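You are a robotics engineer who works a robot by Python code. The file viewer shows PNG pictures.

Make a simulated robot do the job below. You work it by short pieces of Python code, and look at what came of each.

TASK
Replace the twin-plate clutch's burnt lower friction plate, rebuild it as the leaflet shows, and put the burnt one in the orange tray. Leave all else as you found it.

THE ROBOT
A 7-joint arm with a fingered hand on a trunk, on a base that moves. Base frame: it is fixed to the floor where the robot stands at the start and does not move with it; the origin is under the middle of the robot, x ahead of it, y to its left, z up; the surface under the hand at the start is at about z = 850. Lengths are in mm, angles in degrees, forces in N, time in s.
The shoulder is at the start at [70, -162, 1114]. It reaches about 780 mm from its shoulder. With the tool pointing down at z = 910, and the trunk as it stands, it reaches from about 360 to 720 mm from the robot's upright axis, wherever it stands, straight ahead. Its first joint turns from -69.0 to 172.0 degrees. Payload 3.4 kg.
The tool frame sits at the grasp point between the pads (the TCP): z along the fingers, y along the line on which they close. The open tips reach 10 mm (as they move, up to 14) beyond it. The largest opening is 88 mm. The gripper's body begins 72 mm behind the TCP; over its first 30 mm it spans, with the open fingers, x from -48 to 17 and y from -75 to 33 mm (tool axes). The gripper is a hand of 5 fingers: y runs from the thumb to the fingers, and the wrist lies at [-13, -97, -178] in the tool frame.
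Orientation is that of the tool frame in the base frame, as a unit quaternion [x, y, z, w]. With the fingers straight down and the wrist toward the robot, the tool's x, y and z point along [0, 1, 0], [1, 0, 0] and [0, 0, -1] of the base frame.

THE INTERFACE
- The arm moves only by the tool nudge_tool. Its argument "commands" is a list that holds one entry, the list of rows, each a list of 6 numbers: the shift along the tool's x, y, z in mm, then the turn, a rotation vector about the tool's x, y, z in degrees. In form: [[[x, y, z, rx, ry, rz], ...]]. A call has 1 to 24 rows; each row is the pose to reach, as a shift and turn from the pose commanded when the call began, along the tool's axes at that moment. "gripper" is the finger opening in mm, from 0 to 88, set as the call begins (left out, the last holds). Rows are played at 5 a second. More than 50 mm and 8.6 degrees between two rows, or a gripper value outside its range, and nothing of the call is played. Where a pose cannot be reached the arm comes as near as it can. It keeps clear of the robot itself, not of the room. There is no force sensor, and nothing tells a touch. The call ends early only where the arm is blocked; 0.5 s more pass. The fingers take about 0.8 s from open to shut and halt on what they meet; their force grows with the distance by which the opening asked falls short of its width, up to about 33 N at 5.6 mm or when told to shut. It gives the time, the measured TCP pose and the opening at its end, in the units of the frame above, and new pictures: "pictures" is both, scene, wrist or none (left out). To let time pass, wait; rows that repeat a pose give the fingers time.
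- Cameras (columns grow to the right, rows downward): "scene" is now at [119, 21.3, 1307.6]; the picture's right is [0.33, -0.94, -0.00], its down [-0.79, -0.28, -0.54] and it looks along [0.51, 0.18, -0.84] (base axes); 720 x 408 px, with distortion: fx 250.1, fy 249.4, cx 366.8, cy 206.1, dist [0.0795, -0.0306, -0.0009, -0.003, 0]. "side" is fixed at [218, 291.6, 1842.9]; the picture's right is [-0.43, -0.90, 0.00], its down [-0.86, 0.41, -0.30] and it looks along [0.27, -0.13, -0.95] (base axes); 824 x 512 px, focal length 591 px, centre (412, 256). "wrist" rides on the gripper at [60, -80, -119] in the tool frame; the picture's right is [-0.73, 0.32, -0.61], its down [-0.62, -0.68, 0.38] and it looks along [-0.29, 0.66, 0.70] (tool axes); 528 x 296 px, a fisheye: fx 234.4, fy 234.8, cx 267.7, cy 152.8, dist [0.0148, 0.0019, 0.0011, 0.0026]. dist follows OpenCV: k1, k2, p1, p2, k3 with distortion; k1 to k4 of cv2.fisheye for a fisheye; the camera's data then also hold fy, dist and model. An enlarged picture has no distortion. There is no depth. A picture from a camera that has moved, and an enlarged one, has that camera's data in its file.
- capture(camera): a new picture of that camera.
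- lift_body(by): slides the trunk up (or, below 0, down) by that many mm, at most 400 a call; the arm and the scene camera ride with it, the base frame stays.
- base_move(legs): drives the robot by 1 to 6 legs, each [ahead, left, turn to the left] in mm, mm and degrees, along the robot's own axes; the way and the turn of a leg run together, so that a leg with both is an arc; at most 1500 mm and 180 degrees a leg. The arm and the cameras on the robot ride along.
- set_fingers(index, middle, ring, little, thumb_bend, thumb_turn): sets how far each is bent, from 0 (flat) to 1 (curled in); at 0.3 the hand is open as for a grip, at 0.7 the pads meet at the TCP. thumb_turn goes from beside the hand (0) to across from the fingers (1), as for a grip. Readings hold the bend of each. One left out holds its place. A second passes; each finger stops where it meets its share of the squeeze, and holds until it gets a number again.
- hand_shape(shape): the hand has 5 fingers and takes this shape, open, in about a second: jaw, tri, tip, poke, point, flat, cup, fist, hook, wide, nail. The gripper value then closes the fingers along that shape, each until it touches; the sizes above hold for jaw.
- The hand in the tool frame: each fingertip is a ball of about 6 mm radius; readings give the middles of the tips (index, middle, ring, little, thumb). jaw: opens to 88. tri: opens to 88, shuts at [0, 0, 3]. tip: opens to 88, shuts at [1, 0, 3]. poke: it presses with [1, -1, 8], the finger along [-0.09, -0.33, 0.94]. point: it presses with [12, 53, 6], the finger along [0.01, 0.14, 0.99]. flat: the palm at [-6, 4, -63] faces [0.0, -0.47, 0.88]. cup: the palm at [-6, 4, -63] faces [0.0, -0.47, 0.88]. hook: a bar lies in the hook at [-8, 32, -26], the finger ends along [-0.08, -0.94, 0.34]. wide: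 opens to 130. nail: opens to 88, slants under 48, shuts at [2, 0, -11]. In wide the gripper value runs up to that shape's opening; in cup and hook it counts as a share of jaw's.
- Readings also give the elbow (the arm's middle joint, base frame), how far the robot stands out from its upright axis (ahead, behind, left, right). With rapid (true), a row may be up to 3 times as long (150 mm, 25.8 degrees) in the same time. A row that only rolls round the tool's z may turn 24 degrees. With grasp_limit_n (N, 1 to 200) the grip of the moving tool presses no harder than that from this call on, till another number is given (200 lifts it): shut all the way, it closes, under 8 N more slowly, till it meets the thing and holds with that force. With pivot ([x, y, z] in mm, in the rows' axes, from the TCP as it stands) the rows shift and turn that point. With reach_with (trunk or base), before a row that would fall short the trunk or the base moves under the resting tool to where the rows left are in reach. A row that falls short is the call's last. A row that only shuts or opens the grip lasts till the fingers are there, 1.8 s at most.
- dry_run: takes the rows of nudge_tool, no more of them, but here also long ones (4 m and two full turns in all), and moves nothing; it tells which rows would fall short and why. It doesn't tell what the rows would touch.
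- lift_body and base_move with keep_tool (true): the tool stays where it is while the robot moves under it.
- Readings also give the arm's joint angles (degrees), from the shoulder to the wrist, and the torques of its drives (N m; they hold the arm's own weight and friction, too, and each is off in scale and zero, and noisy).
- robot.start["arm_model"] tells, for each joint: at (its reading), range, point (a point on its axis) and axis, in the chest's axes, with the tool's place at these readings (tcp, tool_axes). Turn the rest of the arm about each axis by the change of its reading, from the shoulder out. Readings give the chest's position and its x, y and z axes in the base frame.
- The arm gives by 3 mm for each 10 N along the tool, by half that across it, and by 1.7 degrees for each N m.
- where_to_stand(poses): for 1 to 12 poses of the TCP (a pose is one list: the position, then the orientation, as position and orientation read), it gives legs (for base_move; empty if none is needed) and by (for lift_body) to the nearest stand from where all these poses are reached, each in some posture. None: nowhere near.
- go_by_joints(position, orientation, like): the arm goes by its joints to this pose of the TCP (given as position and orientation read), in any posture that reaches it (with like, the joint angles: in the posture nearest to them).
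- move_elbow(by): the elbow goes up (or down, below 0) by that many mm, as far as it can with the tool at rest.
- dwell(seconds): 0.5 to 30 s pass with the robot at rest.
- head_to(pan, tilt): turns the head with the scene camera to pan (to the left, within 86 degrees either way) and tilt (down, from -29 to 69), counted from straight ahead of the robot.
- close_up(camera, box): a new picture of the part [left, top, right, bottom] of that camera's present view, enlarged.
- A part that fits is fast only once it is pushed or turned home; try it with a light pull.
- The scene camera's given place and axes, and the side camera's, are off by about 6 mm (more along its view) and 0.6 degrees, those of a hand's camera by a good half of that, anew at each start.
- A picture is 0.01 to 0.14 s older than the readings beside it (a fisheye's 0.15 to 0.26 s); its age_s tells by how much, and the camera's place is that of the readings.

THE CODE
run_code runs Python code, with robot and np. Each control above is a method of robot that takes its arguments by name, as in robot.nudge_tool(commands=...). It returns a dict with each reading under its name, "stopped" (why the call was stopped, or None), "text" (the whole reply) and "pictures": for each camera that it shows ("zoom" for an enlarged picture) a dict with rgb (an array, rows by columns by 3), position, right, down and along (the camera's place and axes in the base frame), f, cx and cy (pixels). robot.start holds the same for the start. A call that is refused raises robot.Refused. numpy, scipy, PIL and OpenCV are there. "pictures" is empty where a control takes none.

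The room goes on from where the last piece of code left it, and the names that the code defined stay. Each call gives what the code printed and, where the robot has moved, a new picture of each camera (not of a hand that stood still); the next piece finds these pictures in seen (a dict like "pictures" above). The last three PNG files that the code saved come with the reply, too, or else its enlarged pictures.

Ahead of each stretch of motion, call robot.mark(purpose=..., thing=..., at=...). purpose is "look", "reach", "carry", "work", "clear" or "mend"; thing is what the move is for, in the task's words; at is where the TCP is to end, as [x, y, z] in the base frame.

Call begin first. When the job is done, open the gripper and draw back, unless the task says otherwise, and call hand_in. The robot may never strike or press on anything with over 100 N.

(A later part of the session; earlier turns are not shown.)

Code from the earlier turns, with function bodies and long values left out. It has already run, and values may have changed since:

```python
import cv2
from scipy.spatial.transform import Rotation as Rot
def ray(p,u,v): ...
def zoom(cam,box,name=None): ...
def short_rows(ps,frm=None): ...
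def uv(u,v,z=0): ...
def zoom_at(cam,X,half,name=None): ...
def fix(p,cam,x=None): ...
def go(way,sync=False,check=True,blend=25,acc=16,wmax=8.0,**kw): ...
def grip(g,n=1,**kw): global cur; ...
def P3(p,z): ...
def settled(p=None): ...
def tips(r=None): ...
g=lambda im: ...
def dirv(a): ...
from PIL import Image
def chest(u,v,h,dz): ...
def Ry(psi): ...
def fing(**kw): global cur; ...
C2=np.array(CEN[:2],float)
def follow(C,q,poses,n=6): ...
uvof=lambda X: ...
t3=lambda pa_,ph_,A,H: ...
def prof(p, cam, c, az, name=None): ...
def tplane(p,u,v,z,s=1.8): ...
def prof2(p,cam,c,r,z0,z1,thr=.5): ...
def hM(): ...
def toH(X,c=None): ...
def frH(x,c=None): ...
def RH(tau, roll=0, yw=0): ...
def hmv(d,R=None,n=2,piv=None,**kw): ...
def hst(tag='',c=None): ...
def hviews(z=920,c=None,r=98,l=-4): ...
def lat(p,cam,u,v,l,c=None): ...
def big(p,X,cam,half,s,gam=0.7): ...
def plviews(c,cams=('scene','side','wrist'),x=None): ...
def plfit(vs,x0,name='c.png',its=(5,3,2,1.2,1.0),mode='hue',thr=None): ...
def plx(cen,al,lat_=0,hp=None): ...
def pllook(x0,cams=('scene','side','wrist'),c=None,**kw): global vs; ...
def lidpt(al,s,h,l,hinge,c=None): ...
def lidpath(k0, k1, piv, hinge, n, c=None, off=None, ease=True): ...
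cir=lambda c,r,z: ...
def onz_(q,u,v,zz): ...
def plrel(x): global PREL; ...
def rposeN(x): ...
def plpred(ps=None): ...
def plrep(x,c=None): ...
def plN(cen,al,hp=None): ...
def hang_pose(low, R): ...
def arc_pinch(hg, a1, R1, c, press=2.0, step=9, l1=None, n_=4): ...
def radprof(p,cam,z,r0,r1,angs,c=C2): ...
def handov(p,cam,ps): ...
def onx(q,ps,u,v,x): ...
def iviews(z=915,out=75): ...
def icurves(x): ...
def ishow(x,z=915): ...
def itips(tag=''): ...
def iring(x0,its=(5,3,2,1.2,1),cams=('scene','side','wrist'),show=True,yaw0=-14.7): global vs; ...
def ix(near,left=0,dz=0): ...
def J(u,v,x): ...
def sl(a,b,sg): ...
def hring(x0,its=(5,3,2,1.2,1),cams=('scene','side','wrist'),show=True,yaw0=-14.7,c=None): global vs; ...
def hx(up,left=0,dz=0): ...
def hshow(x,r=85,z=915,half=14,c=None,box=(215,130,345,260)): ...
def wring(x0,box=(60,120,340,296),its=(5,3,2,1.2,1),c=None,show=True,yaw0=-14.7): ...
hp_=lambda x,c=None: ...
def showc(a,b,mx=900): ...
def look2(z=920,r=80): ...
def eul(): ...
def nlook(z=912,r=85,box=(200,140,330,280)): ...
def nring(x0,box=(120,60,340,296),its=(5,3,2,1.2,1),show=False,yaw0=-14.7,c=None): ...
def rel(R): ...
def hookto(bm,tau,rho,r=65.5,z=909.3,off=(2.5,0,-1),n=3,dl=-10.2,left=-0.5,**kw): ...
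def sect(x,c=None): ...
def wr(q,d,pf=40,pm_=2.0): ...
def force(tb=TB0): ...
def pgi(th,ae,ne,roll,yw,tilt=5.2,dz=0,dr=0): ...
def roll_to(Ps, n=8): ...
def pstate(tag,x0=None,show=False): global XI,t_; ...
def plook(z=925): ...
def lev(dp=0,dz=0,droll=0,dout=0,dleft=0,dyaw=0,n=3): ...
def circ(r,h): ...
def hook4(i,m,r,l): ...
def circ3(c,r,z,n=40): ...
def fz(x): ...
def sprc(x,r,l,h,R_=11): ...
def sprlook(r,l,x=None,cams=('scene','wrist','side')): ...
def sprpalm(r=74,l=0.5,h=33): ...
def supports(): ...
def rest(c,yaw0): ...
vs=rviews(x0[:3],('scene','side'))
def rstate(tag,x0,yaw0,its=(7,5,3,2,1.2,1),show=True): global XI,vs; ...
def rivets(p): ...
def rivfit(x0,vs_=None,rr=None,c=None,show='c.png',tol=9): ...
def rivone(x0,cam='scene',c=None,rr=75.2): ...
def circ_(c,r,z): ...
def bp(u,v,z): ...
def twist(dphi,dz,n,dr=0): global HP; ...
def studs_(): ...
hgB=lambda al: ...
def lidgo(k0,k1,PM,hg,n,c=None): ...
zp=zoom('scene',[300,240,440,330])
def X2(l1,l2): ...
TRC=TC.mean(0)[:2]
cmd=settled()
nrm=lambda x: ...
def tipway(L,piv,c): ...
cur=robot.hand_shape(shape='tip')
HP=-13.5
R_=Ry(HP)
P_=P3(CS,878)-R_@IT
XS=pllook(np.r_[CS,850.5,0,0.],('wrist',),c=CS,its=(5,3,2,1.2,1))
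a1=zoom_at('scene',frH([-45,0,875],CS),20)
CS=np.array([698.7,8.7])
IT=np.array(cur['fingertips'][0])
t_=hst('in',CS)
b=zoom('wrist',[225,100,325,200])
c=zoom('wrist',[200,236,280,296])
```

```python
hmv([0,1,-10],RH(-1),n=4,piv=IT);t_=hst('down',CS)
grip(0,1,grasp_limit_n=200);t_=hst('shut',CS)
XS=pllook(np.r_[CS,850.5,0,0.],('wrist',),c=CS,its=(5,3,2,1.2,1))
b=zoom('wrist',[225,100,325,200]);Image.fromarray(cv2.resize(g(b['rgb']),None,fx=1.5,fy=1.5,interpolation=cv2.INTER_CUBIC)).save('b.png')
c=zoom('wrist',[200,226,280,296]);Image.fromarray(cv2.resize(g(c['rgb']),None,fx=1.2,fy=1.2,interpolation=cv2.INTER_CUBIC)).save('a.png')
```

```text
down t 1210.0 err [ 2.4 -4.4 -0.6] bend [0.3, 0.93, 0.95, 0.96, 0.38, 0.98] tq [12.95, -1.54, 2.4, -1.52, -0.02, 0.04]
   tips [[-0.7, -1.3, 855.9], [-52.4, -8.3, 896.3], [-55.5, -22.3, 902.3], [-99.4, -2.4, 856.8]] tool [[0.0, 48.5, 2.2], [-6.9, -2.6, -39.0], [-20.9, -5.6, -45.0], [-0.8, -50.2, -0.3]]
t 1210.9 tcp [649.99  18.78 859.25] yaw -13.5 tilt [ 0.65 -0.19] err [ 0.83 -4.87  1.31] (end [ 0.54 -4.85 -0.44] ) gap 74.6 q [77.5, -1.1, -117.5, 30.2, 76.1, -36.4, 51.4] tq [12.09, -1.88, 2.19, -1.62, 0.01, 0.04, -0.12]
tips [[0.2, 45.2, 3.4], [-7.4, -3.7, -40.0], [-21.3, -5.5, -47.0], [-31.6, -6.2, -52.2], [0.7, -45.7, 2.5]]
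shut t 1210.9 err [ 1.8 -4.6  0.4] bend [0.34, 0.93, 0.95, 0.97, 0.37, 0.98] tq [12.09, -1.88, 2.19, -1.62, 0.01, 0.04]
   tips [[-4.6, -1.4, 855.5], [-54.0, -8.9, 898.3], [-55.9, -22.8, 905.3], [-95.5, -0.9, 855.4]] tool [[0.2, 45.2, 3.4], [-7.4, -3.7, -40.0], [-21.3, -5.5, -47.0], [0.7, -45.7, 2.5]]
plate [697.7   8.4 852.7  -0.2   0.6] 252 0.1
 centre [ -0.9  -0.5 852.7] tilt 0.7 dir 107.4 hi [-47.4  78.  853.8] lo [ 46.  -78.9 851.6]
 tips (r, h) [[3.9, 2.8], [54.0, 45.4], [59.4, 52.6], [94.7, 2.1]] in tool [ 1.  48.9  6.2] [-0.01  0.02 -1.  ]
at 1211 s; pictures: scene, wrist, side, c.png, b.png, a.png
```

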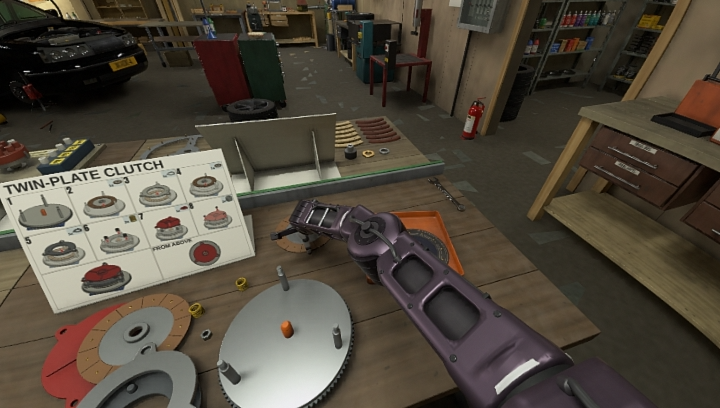

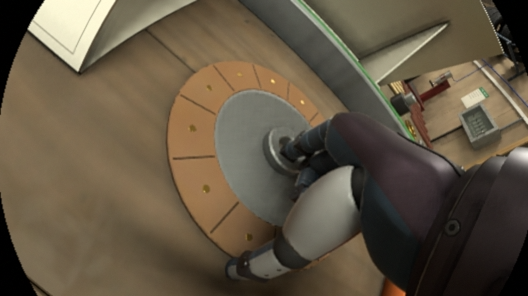

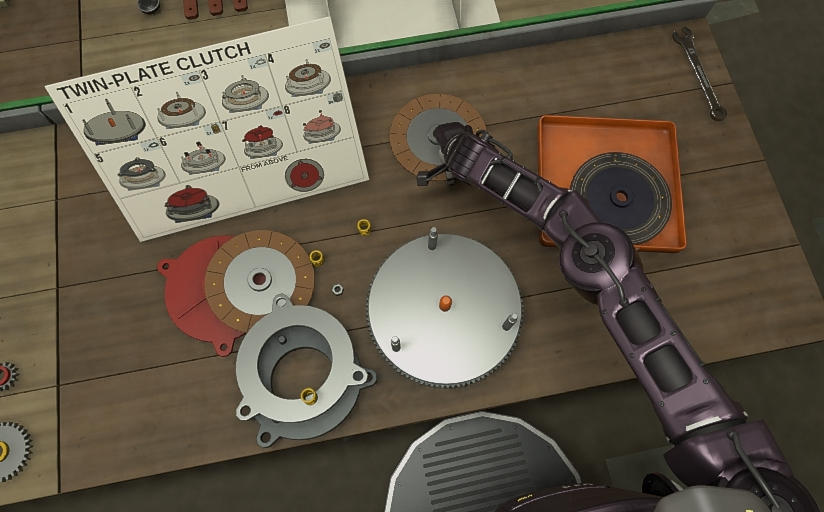

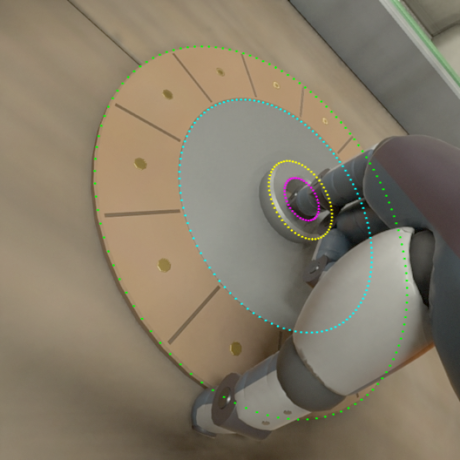

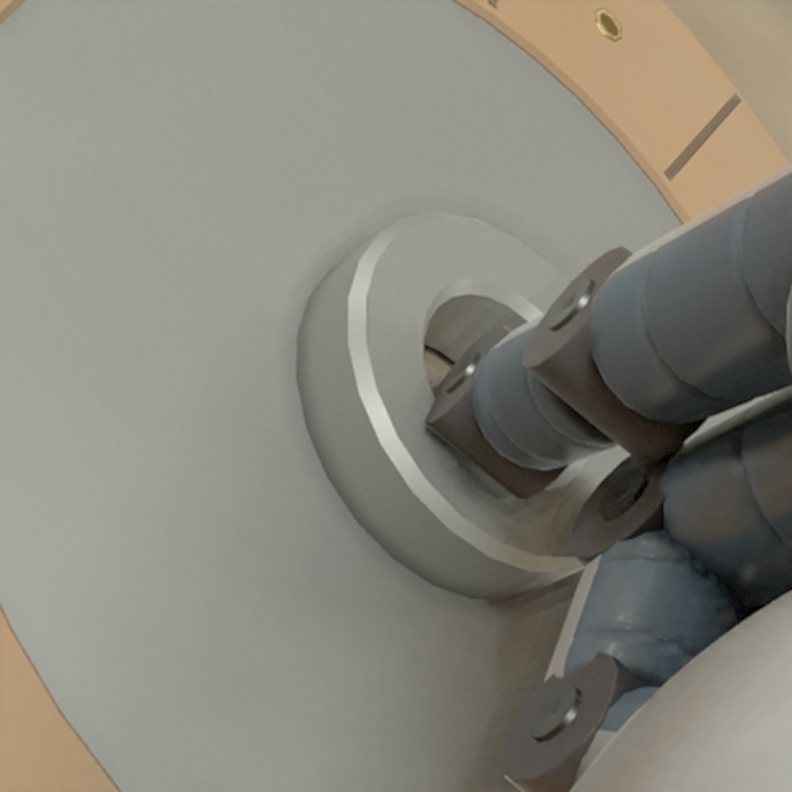

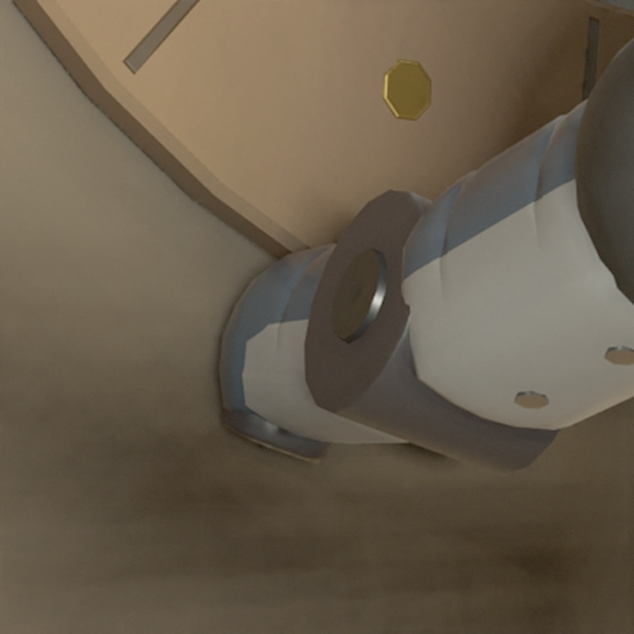

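```python
robot.mark(purpose='carry',thing='spare friction plate',at=[float(x) for x in frH([-49,0,940])])
hmv([0,0,13],n=5);t_=hst('lift',CS)
XS=pllook(np.r_[CS,858,0,0.],('wrist',),c=CS,its=(8,5,3,2,1.2,1));print(cur['opening'] if 'opening' in cur else cur.keys())
b=zoom('wrist',[225,100,325,200]);Image.fromarray(cv2.resize(g(b['rgb']),None,fx=1.5,fy=1.5,interpolation=cv2.INTER_CUBIC)).save('b.png')
c=zoom('wrist',[200,226,280,296]);Image.fromarray(cv2.resize(g(c['rgb']),None,fx=1.2,fy=1.2,interpolation=cv2.INTER_CUBIC)).save('a.png')
```

```text
lift t 1212.5 err [ 3.7 -4.6 -2.8] bend [0.49, 0.96, 0.98, 0.98, 0.56, 1.0] tq [15.14, -0.87, 2.9, -1.31, -0.01, 0.14]
   tips [[-19.7, -0.9, 863.8], [-51.2, -9.3, 910.3], [-53.8, -22.2, 917.8], [-69.0, -0.4, 865.8]] tool [[0.7, 28.2, 4.8], [-7.8, -2.5, -42.2], [-20.7, -4.9, -49.7], [1.2, -21.1, 1.9]]
plate [719.6   1.4 812.4   7.8 -10.8] 120 0.18
 centre [ 22.   -2.3 812.4] tilt 13.2 dir -54.1 hi [ 89.5 -60.1 833.3] lo [-45.3  55.8 791.5]
 tips (r, h) [[32.8, 57.7], [59.6, 107.1], [67.2, 112.9], [80.6, 68.3]] in tool [-0.5 68.9 57.1] [ 0.15 -0.16 -0.98]
dict_keys(['stopped', 'text', 'time', 'position', 'orientation', 'finger_gap', 'shape', 'bend', 'fingertips', 'joint angles', 'joint torques', 'elbow', "joints allow a turn about the tool's z of", 'trunk travel left (down, up)', 'robot x, y, heading', 'stands out', 'chest position', 'chest axes', 'head pan, tilt', 'pictures'])
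at 1215 s; pictures: scene, wrist, side, c.png, b.png, a.png
```

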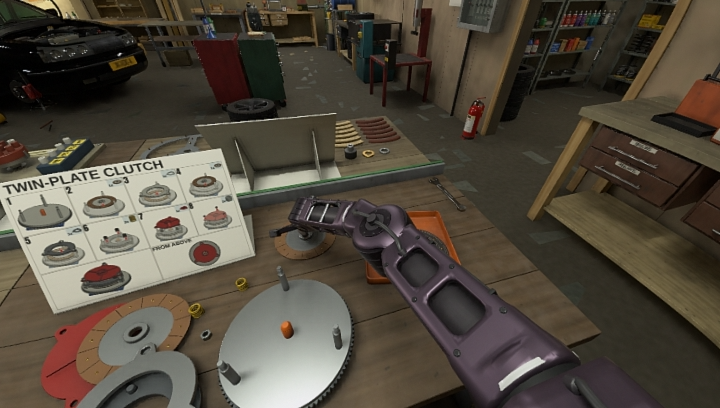

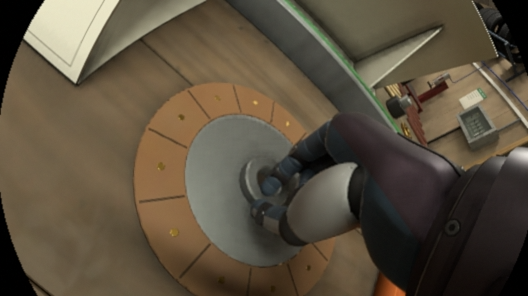

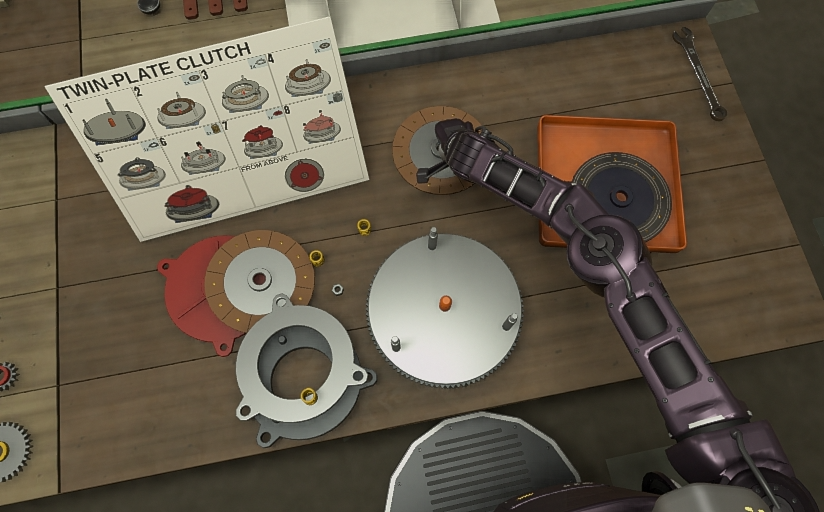

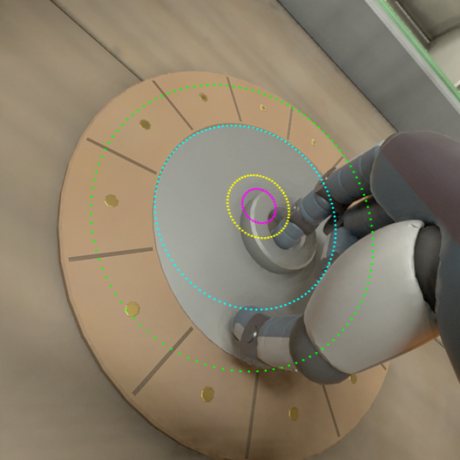

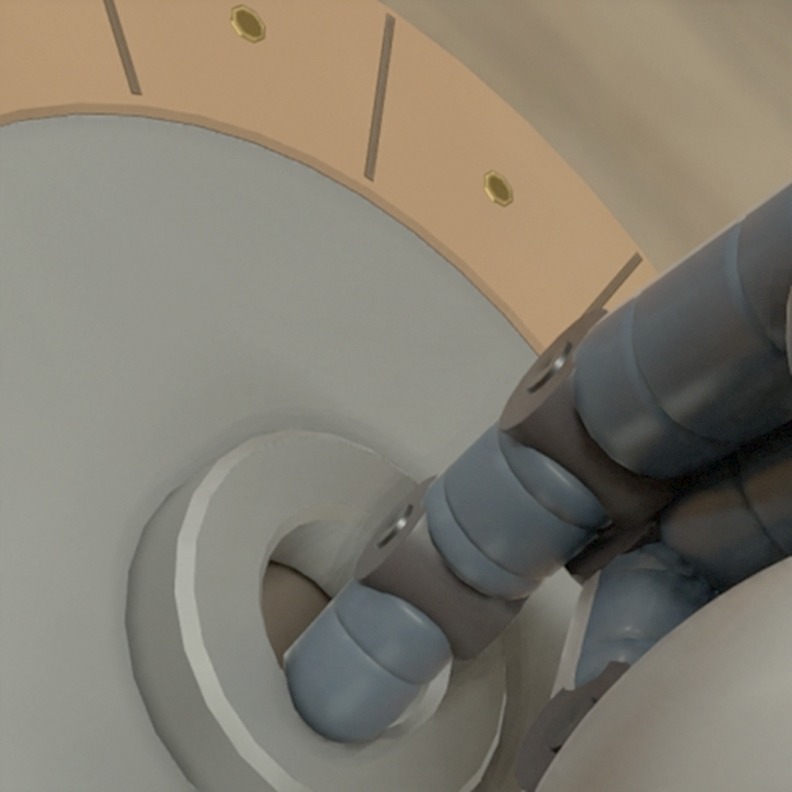

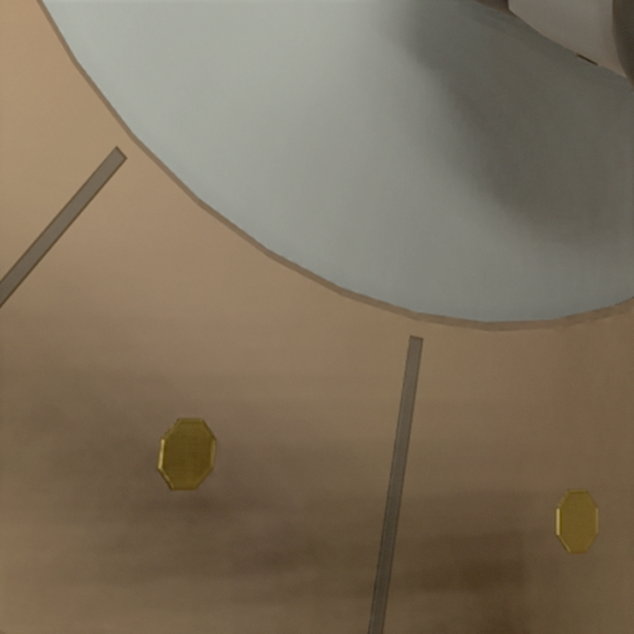

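```python
r_=robot.capture(camera='wrist');print({k:r_[k] for k in r_ if k not in('pictures','text')})
XS=pllook(np.r_[CS-25*dirv(HP)[:2],850.5,0,0.],('wrist','side'),c=CS,its=(10,6,4,2,1.2,1),name='a.png')
qp=fix(zp,'scene')
for uvp in((381,497),(402,496),(380,485),(400,490)):
    o,d=ray(qp,uvp[0]/1.6,uvp[1]/1.6);P=o+d*(850.5-o[2])/d[2];print(uvp,P.round(1),np.linalg.norm(P[:2]-C2).round(1),np.degrees(np.arctan2(*(P[:2]-C2)[::-1])).round(1))
z=zoom('side',[160,178,226,226]);Image.fromarray(cv2.resize(g(z['rgb']),None,fx=1.3,fy=1.3,interpolation=cv2.INTER_CUBIC)).save('b.png')
z=zoom('scene',[200,270,370,408]);Image.fromarray(cv2.resize(g(z['rgb']),None,fx=1.6,fy=1.6,interpolation=cv2.INTER_CUBIC)).save('c.png')
```

```text
{'stopped': None, 'taken': ''}
plate [670.5  14.5 852.9  -0.1   0.2] 493 0.14
 centre [-28.8  -0.9 852.9] tilt 0.2 dir 113.4 hi [-83.3  72.3 853.3] lo [ 26.1 -73.9 852.6]
 tips (r, h) [[9.1, 11.1], [24.0, 57.5], [32.8, 65.0], [40.3, 13.0]] in tool [ 0.7 18.9 15.7] [-0.01  0.02 -1.  ]
(381, 497) [333.6 259.4 850.5] 125.2 118.9
(402, 496) [330.4 253.4 850.5] 121.7 121.6
(380, 485) [337.5 257.7 850.5] 122.0 117.7
(400, 490) [332.5 253.  850.5] 120.2 120.8
at 1215 s; pictures: a.png, b.png, c.png
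```

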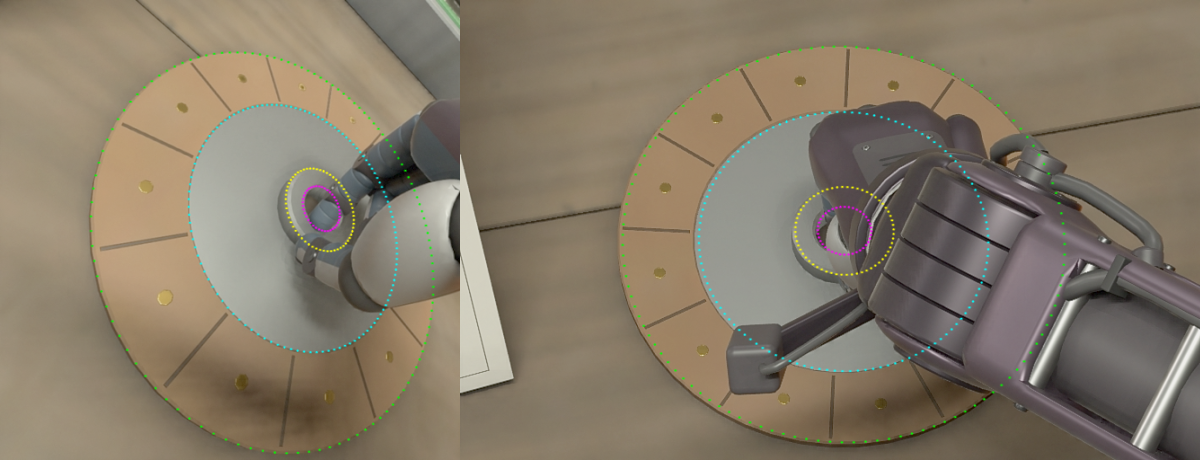

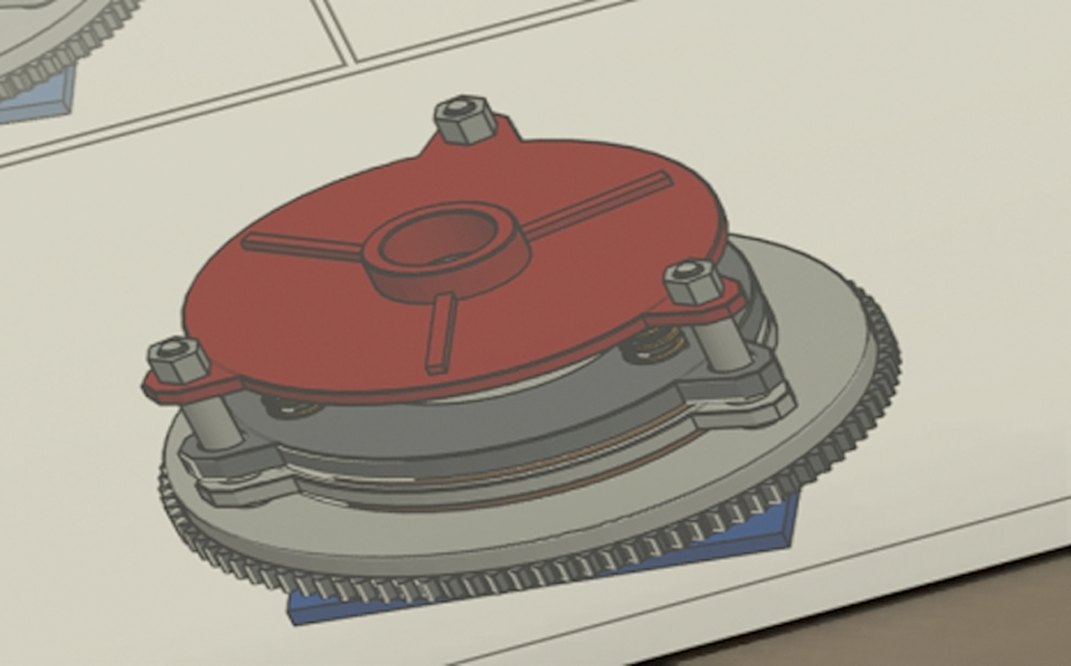

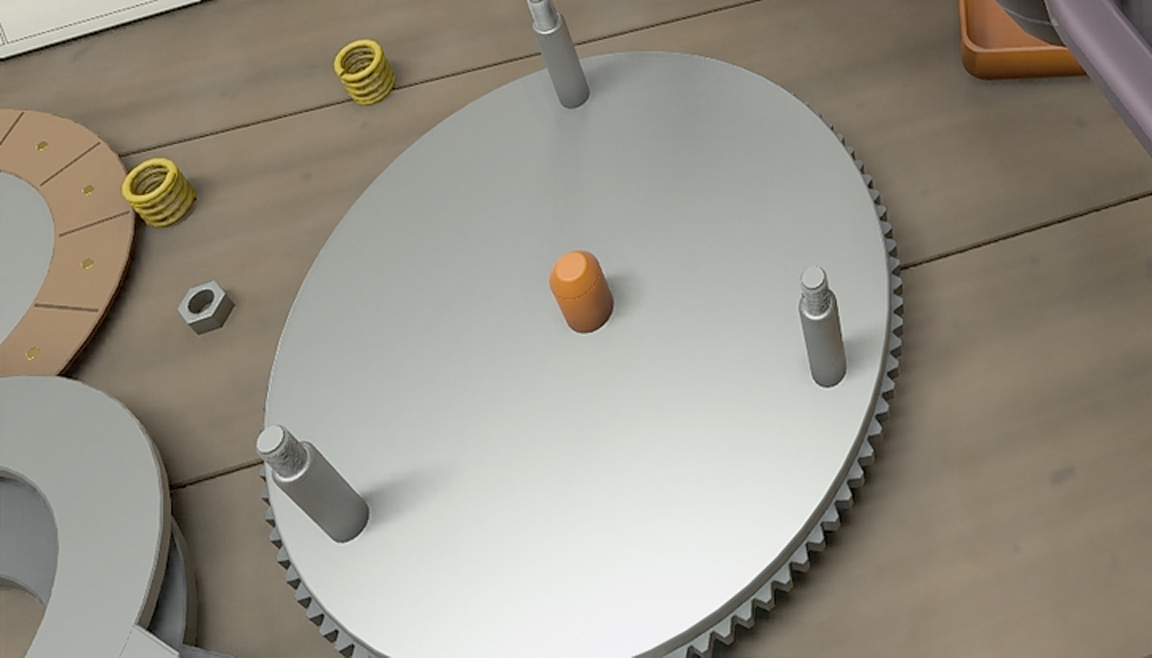

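```python
HP=-14.7;CP=frH([179.8,-25,0])[:2];print(CP)
qn0=np.array(cur['joint angles']);xy=np.array(cur['robot x, y, heading']);u_,v_=uvof(xy);print(u_,v_,cur['chest position'],cur['trunk travel left (down, up)'])
pp=[(frH([128,15,880],CP),RH(8)),(frH([120,15,853],CP),RH(10)),(frH([92,15,853],CP),RH(15)),(frH([90,15,878],CP),RH(15,13)),(frH([47,5,905],CP),RH(27,3)),(frH([62,5,930],CP),RH(27,3)),(frH([62,5,1010],CP),RH(22)),(frH([20,5,1140],CP),RH(22))]
HP=45.3;pp+=[(frH([-60,0,1140]),RH(22,0,7)),(frH([-60,0,1045]),RH(22,0,7)),(frH([60,0,950]),RH(25)),(frH([95,0,906]),RH(5))];HP=-14.7
for dz in(100,50,0,-50,-100):
    r=follow(chest(u_,v_,-13.5,dz),qn0,[pp[0]]+pp,3);print(dz,[x[0] for x in r],[int(x[2][2]) for x in r])
b=zoom('wrist',[225,140,325,240]);Image.fromarray(cv2.resize(g(b['rgb']),None,fx=1.5,fy=1.5,interpolation=cv2.INTER_CUBIC)).save('b.png')
```

```text
[561.72  79.92]
191.6 -63.2 [-14.6, 196.1, 1214.3] [-699.0, 241.0]
100 [-39, -39, -39, -42, -41, -39, -43, 1, 14, 24, 26, 29] [1132, 1120, 1123, 1137, 1156, 1169, 1212, 1314, 1404, 1348, 1256, 1176]
50 [-47, -47, -47, -47, -47, -45, -48, -52, 4, 22, 26, 29] [1106, 1093, 1098, 1109, 1130, 1143, 1184, 1262, 1376, 1333, 1250, 1173]
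0 [-44, -44, -44, -45, -48, -48, -51, -64, -80, -92, -86, -78] [1083, 1070, 1075, 1086, 1106, 1118, 1159, 1228, 1151, 1099, 1074, 1062]
-50 [-47, -47, -47, -47, -52, -52, -55, -66, -71, -87, -82, -78] [1058, 1046, 1050, 1060, 1081, 1093, 1132, 1198, 1148, 1093, 1060, 1047]
-100 [-37, -37, -38, -44, -54, -54, -54, -63, -24, 3, 16, 25] [1040, 1028, 1033, 1046, 1066, 1079, 1119, 1180, 1275, 1253, 1200, 1151]
at 1215 s; pictures: b.png
```

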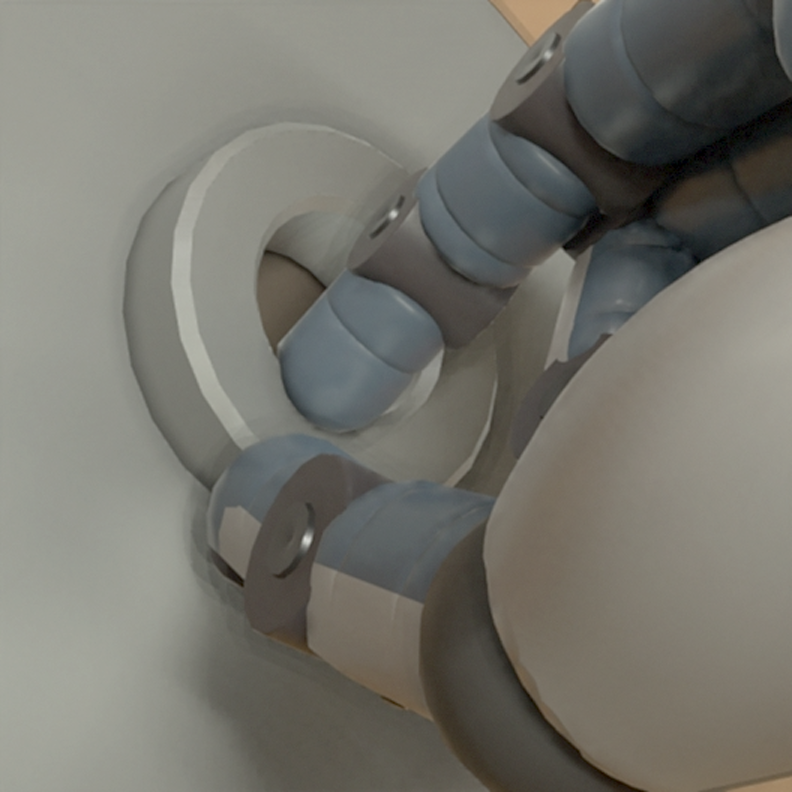

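```python
print(cur['stands out'])
qi=np.array([85,25,-110,55,95,-55,20.])
for h in(1.5,16.5,31.5):
  for uu in(190,250):
    for dz in(100,30):
        r=follow(chest(uu,-66,h,dz),qi,[pp[0]]+pp,3);print(h,uu,dz,[x[0] for x in r],r[2][1],r[7][1])
pl_=[[*map(float,p),*map(float,Rot.from_matrix(R).as_quat())] for p,R in pp]
print(robot.where_to_stand(poses=pl_)['text'])
```

```text
[735.0, 261.0, 261.0, 261.0]
1.5 190 100 [-41, -45, -43, -42, -18, -15, -28, -41, -103, -109, -101, -85] [  75.    4. -103.   13.   90.  -53.   30.] [102. -19. -98. -39.  93. -91.  -4.]
1.5 190 30 [26, 23, 24, 14, 13, 9, 10, 1, 9, 16, 24, 29] [  87.   15. -113.   38.   91.  -57.   44.] [ 128.   15. -135.   50.  129.  -80.   38.]
1.5 250 100 [28, 19, 26, 21, 19, 16, 17, 9, 12, 10, 17, 29] [  78.   21. -105.   37.   84.  -51.   39.] [ 125.   29. -131.   68.  116.  -72.   44.]
1.5 250 30 [28, 29, 26, 17, 15, 12, 12, 2, 6, 10, 19, 27] [  89.   25. -113.   49.   90.  -55.   44.] [ 131.   24. -136.   58.  126.  -79.   36.]
16.5 190 100 [32, 32, 30, 20, 19, 17, 16, 6, 7, 5, 12, 27] [  80.   39. -109.   53.   79.  -51.   56.] [ 131.   43. -135.   78.  109.  -75.   54.]
16.5 190 30 [27, 27, 25, 16, 14, 12, 10, 0, 1, 4, 14, 23] [  92.   42. -115.   62.   83.  -56.   57.] [ 138.   37. -139.   68.  118.  -81.   47.]
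16.5 250 100 [33, 34, 32, 21, 20, 18, 15, 4, -5, -3, 8, 22] [  79.   48. -107.   59.   78.  -49.   53.] [ 135.   52. -136.   82.  105.  -77.   50.]
16.5 250 30 [28, 28, 26, 16, 14, 12, 9, -2, -9, -7, 8, 17] [  92.   51. -114.   67.   82.  -55.   54.] [ 143.   46. -141.   73.  114.  -83.   43.]
31.5 190 100 [32, 33, 31, 19, 18, 16, 10, -5, -20, -18, 3, 19] [  78.   63. -106.   67.   74.  -50.   62.] [ 147.   67. -141.   87.   97.  -86.   58.]
31.5 190 30 [25, 25, 23, 13, 10, 9, 3, -8, -20, -20, -5, 14] [  93.   67. -114.   74.   77.  -58.   61.] [ 155.   58. -147.   79.  106.  -89.   52.]
31.5 250 100 [34, 35, 33, 20, 18, 15, 7, -15, -33, -27, 1, 14] [  74.   71. -102.   70.   74.  -48.   56.] [ 149.   79. -133.   90.   88.  -96.   52.]
31.5 250 30 [26, 26, 24, 12, 8, 6, -1, -14, -39, -40, -19, 10] [  91.   75. -110.   77.   76.  -57.   55.] [ 164.   67. -150.   81.  100.  -95.   47.]
legs: [[150.0, 0.0, 0.0]]
by: -100.0
at 1215 s; pictures: scene, wrist, side
```

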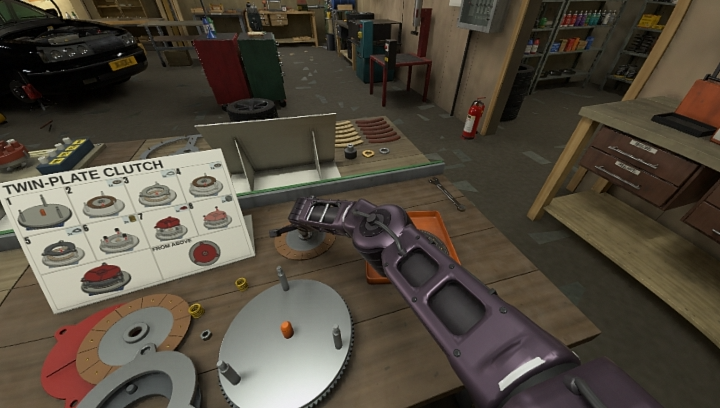

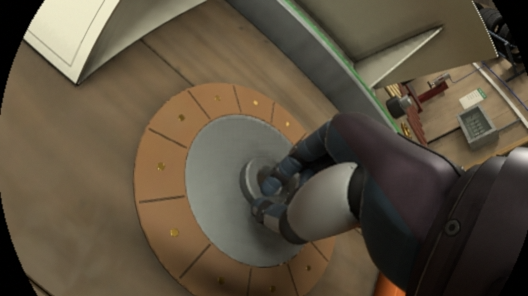

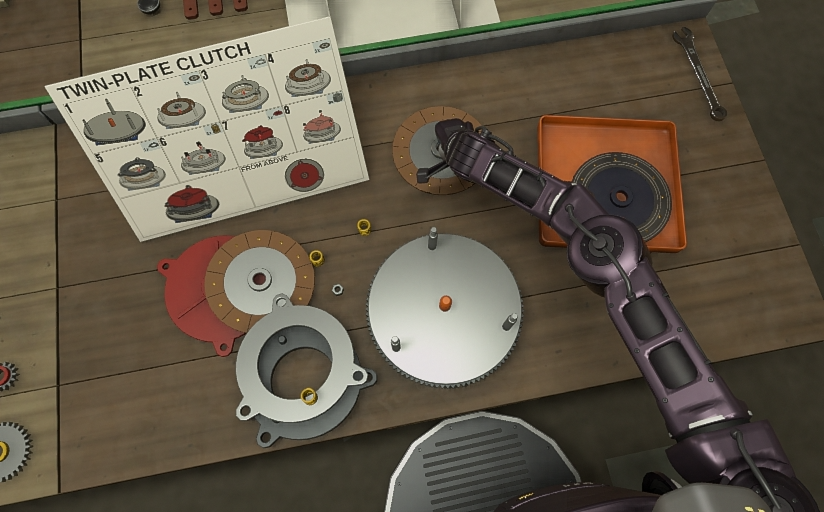

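```python
c0=np.array([671.5,14.2]);c1=frH([240,-25,0])[:2]
robot.mark(purpose='carry',thing='spare friction plate (slide it to the pedestal)',at=[float(c1[0])-14,float(c1[1])+6,864.])
Z=Rot.from_euler('z',-14,degrees=True).as_matrix()
pA=cmd[0]+[0,0,-3];pB=P3(c1,0)+Z@(pA-P3(c0,0))
ok=go([(pA,cmd[1],3,1),(pB,Z@cmd[1],13)],acc=5);t_=hst('slid',c1)
XS=pllook(np.r_[c1,852,0,0.],('wrist','side'),c=c1,its=(12,8,5,3,2,1.2,1))
```

```text
t 1217.7 tcp [602.84  73.26 868.59] yaw -27.6 tilt [ 1.21 -0.49] err [ 2.28 -5.97  0.64] (end [ 2.44 -4.12 -1.84] ) gap 11.8 q [82.1, 1.3, -116.6, 57.7, 53.9, -57.4, 93.1] tq [11.36, -2.79, 3.88, -0.06, 0.5, 0.18, -0.12]
slid t 1217.7 err [ 3.6 -4.3 -0.6] bend [0.63, 0.95, 0.97, 0.98, 0.75, 1.0] tq [11.36, -2.79, 3.88, -0.06, 0.5, 0.18]
   tips [[-5.7, 2.5, 865.1], [-24.0, -2.0, 909.5], [-29.8, -14.8, 916.5], [-21.9, 5.7, 866.9]] tool [[0.6, 13.3, 2.5], [-7.8, -2.5, -42.2], [-21.6, -5.2, -49.3], [0.1, -3.1, 0.4]]
plate [619.8  66.2 853.8   0.    0.3] 598 0.21
 centre [ -0.5   1.5 853.8] tilt 0.3 dir 86.9 hi [-19.2  90.9 854.3] lo [ 17.8 -88.  853.3]
 tips (r, h) [[5.4, 11.3], [23.7, 55.7], [33.4, 62.8], [21.8, 13.0]] in tool [ 0.8 18.4 13.9] [-0.    0.02 -1.  ]
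at 1218 s; pictures: scene, wrist, side, c.png
```

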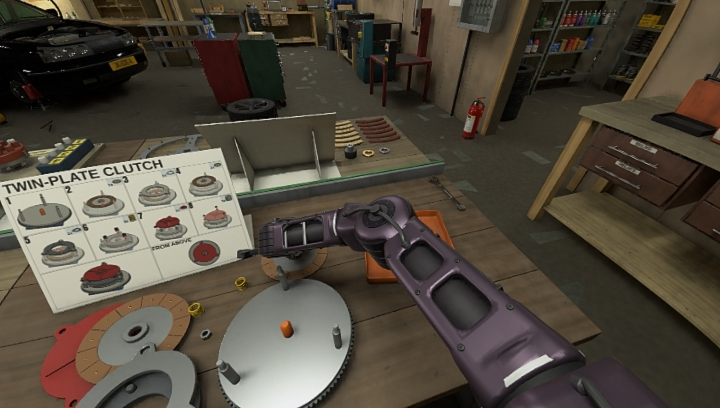

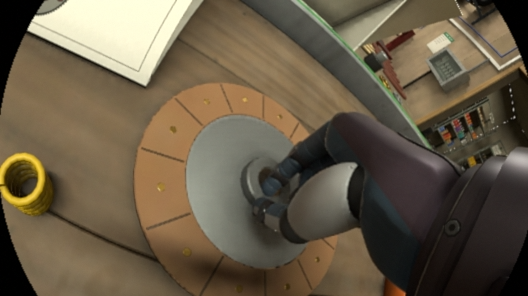

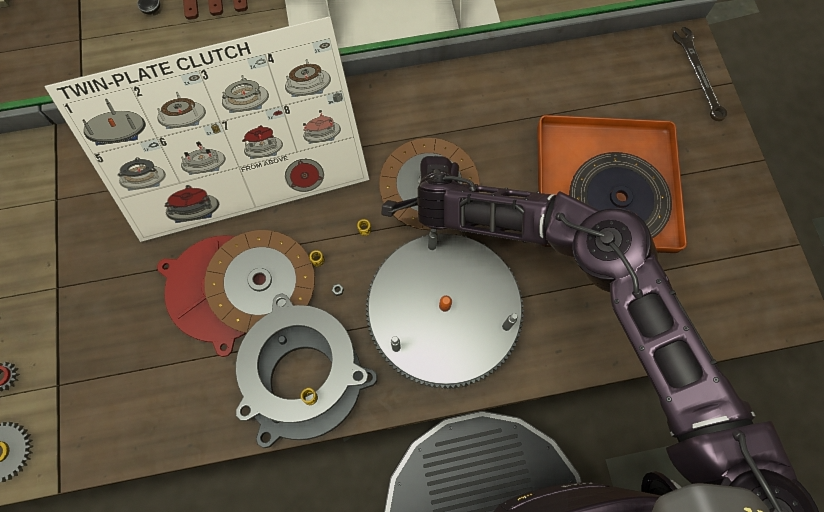

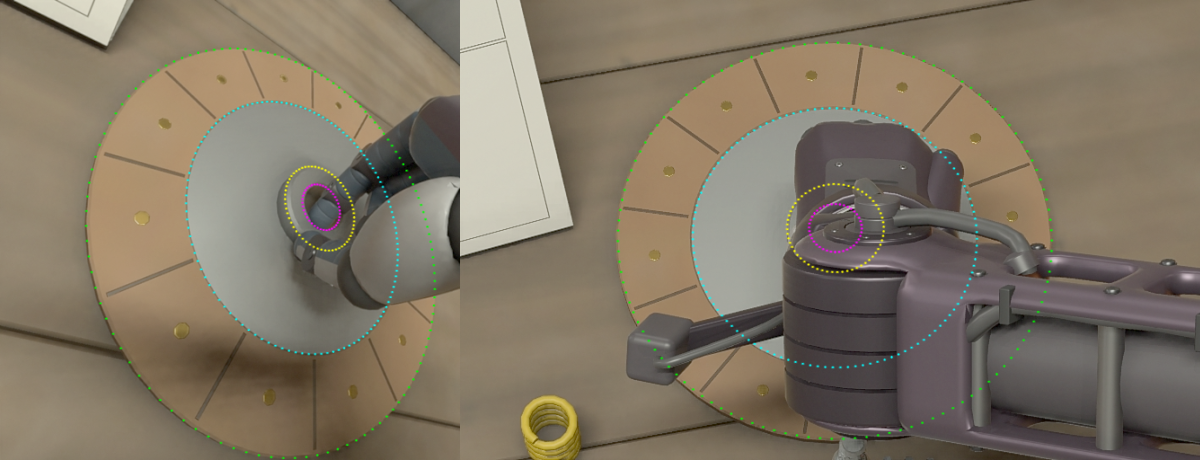

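```python
robot.mark(purpose='clear',thing='spare friction plate',at=[float(x) for x in cmd[0]+[10,0,45]])
grip(17,1)
ok=go([(cmd[0]+[1,0,12],cmd[1],8,4),(cmd[0]+[22,-2,50],RH(0),20)],acc=8)
robot.mark(purpose='reach',thing='spare friction plate (by its far rim)',at=[float(x) for x in frH([100,15,853],c1)])
xy=np.array(cur['robot x, y, heading']);d=uv(238,-66)[:2]-xy[:2];h=np.radians(xy[2])
dt=20.0;dl=np.array([d@[np.cos(h),np.sin(h)],d@[-np.sin(h),np.cos(h)]]);print(dl)
a_=np.radians(dt)/2;Rm2=np.array([[np.cos(a_),np.sin(a_)],[-np.sin(a_),np.cos(a_)]]);leg=[*map(float,Rm2@dl),dt];print(leg)
cur=robot.base_move(legs=[leg],keep_tool=True);print(cur['stopped'],cur['robot x, y, heading'],uvof(np.array(cur['robot x, y, heading'])),cur['joint angles'])
cmd=settled();print(cmd[0])
fing(index=0.76,middle=0.765,ring=0.745,little=0.0,thumb_bend=0.0,thumb_turn=1.0)
cur=robot.head_to(pan=-22,tilt=48)
```

```text
t 1218.7 tcp [602.61  75.4  866.23] yaw -27.5 tilt [ 1.02 -0.48] err [ 2.06 -3.82 -1.72] (end [ 1.14 -3.02 -2.14] ) gap 16.6 q [82.0, 1.2, -116.5, 57.6, 54.1, -57.4, 92.9] tq [15.12, -1.55, 4.18, -1.25, -0.23, 0.07, -0.06]
tips [[-0.4, 16.2, 3.1], [-7.6, -2.8, -41.9], [-21.6, -5.2, -49.3], [-30.5, -5.6, -55.0], [0.9, -5.7, 0.4]]
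t 1220.4 tcp [625.69  74.14 915.74] yaw -14.8 tilt [0.13 0.28] err [ 3.13 -3.08 -2.2 ] (end [ 2.74 -2.92 -3.34] ) gap 16.7 q [86.2, 4.0, -112.1, 56.6, 61.6, -51.4, 72.6] tq [15.36, -0.47, 4.27, -0.84, -0.34, 0.22, 0.0]
[-2.31 46.2 ]
[5.746442010434098, 45.90242917559719, 20.0]
None [-10.9, 241.8, 6.2] (231.9, -68.8) [92.4, 41.6, -118.8, 84.2, 52.5, -52.4, 85.7]
[625.82  71.67 914.51]
1225.8 bend [0.76, 0.76, 0.76, 0.39, 0.03, 0.95] tips [[4.3, -5.5, -4.0], [-8.5, -3.6, -5.6], [-21.0, -4.2, -8.4], [2.2, -64.2, -5.2]] None
at 1227 s; pictures: scene, wrist, side
```

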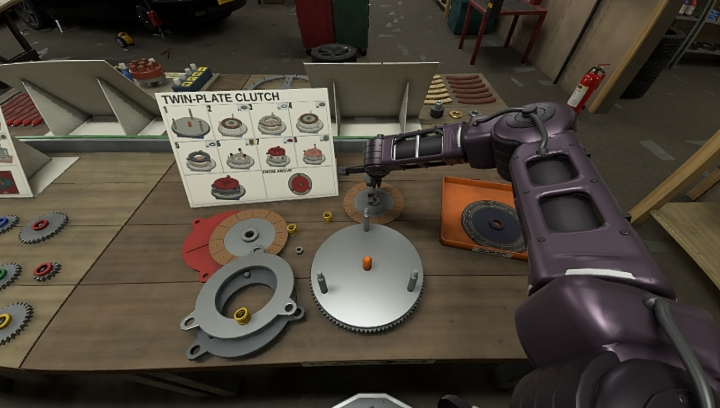

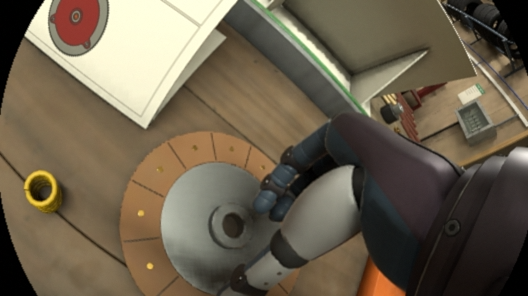

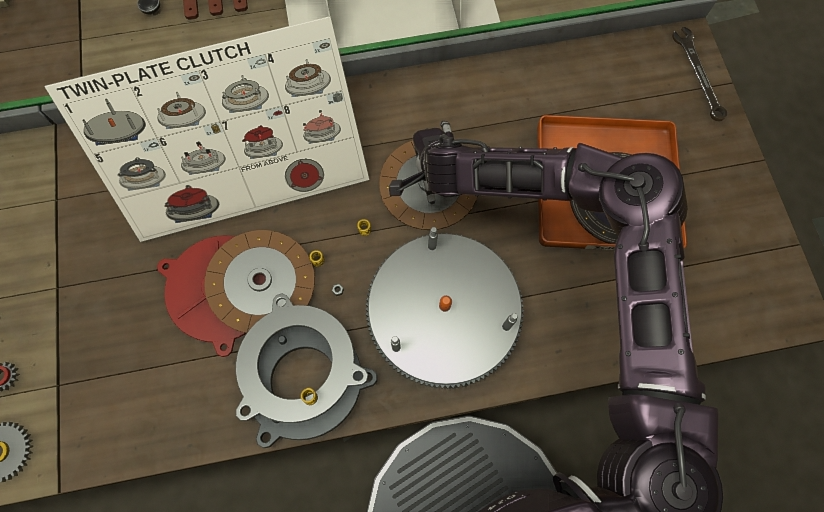

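```python
c1=np.array([620.5,65.5]);t_=hst('now',c1);print(cur['fingertips'][3])
FT=np.array(cur['fingertips']);PMr=(FT[1]+FT[2])/2;R_=RH(8)
P_=frH([101,0,862],c1)-R_@PMr
ok=go([(P_+[-10,0,40],R_,25,25),(P_,R_,8)],acc=7);t_=hst('hover',c1);print(toH(tips()[3],c1))
XS=pllook(np.r_[c1,852,0,0.],('wrist',),c=c1,its=(5,3,2,1.2,1))
b=zoom('wrist',[230,150,320,240]);Image.fromarray(cv2.resize(g(b['rgb']),None,fx=1.5,fy=1.5,interpolation=cv2.INTER_CUBIC)).save('b.png')
```

```text
now t 1226.9 err [-0.4  1.6  1.7] bend [0.76, 0.76, 0.74, 0.07, 0.03, 0.95] tq [12.96, -0.85, 5.29, -0.8, -0.26, 0.05]
   tips [[-2.3, 13.2, 920.2], [-0.4, 0.4, 921.8], [2.9, -12.7, 923.1], [-61.0, 11.1, 921.4]] tool [[4.3, -5.5, -4.0], [-8.5, -3.6, -5.6], [-21.6, -0.3, -6.9], [2.2, -64.2, -5.2]]
[-43.6, 60.2, -28.4]
DRY would fall short: row 7, 8, 9, 10, 11, 12 (row 7: the arm is stretched; short by 8.0 mm and 0.0 degrees; the last pose is in reach with the trunk moved by -100.0 mm; with reach_with the robot looks for a place from which the rows are in reach)
fingertips at the last pose, as now bent (base frame): [[719.0, 61.0, 861.0], [717.0, 48.0, 863.0], [716.0, 34.0, 863.0], [773.0, -3.0, 876.0], [661.0, 74.0, 871.0]]
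Traceback (most recent call last):
  File "code515", line 4, in <module>
    ok=go([(P_+[-10,0,40],R_,25,25),(P_,R_,8)],acc=7);t_=hst('hover',c1);print(toH(tips()[3],c1))
  File "code18", line 49, in go
    if s: print('DRY',t);raise RuntimeError('unreachable')
                         ^^^^^^^^^^^^^^^^^^^^^^^^^^^^^^^^^
RuntimeError: unreachable
at 1227 s; pictures: scene, wrist, side
```

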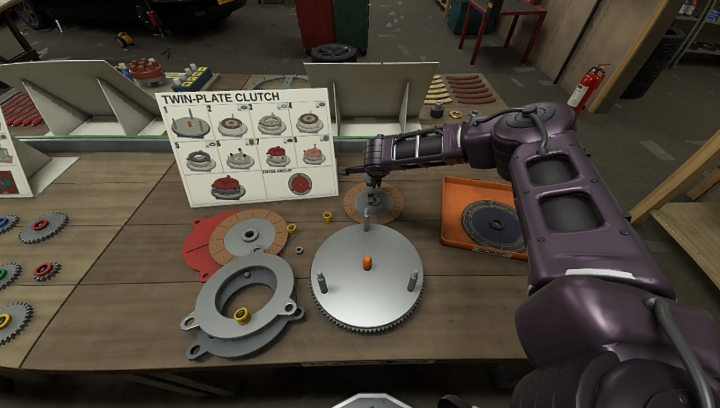

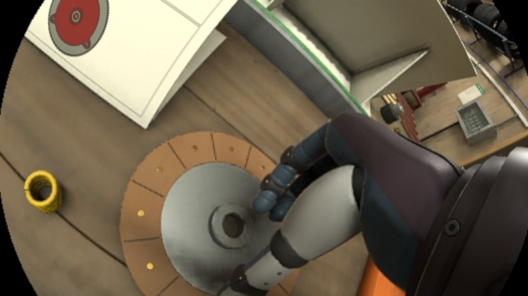

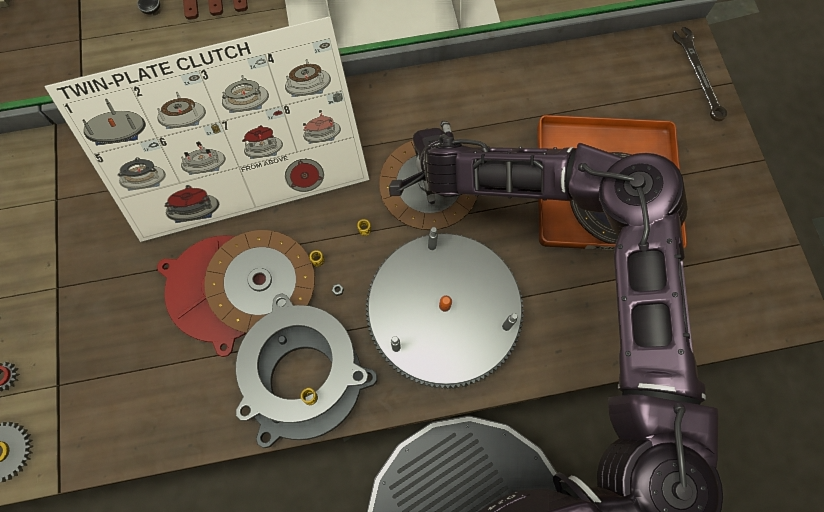

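```python
for ta in(0,3,8):
    R_=RH(ta);P_=frH([101,0,854],c1)-R_@PMr
    print(ta,short_rows([(P_,R_)],cmd)[1][:170])
    print('   with trunk -60:',short_rows([(P_+[0,0,60],R_)],cmd)[1][:120])
    print('   with trunk -100:',short_rows([(P_+[0,0,100],R_)],cmd)[1][:120])
```

```text
0 would fall short: row 1 (row 1: the arm is stretched; short by 4.0 mm and 0.0 degrees; the last pose is in reach with the trunk moved by -50.0 mm; with reach_with the rob
   with trunk -60: every row is in reach
fingertips at the last pose, as now bent (base frame): [[719.0, 60.0, 913.0], [717.0, 48.0, 915.0]
   with trunk -100: every row is in reach
fingertips at the last pose, as now bent (base frame): [[719.0, 60.0, 953.0], [717.0, 48.0, 955.0]
3 would fall short: row 1 (row 1: the arm is stretched; short by 11.0 mm and 0.0 degrees; the last pose is in reach with the trunk moved by -50.0 mm; with reach_with the ro
   with trunk -60: every row is in reach
fingertips at the last pose, as now bent (base frame): [[719.0, 60.0, 913.0], [717.0, 48.0, 915.0]
   with trunk -100: every row is in reach
fingertips at the last pose, as now bent (base frame): [[719.0, 60.0, 953.0], [717.0, 48.0, 955.0]
8 would fall short: row 1 (row 1: the arm is stretched; short by 21.0 mm and 1.0 degrees; the last pose is in reach with the trunk moved by -150.0 mm; with reach_with the r
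   with trunk -60: would fall short: row 1 (row 1: the arm is stretched; short by 6.0 mm and 1.0 degrees; the last pose is in reach with th
   with trunk -100: would fall short: row 1 (row 1: the arm is stretched; short by 3.0 mm and 0.0 degrees; the last pose is in reach with th
at 1227 s; pictures: scene, wrist, side
```

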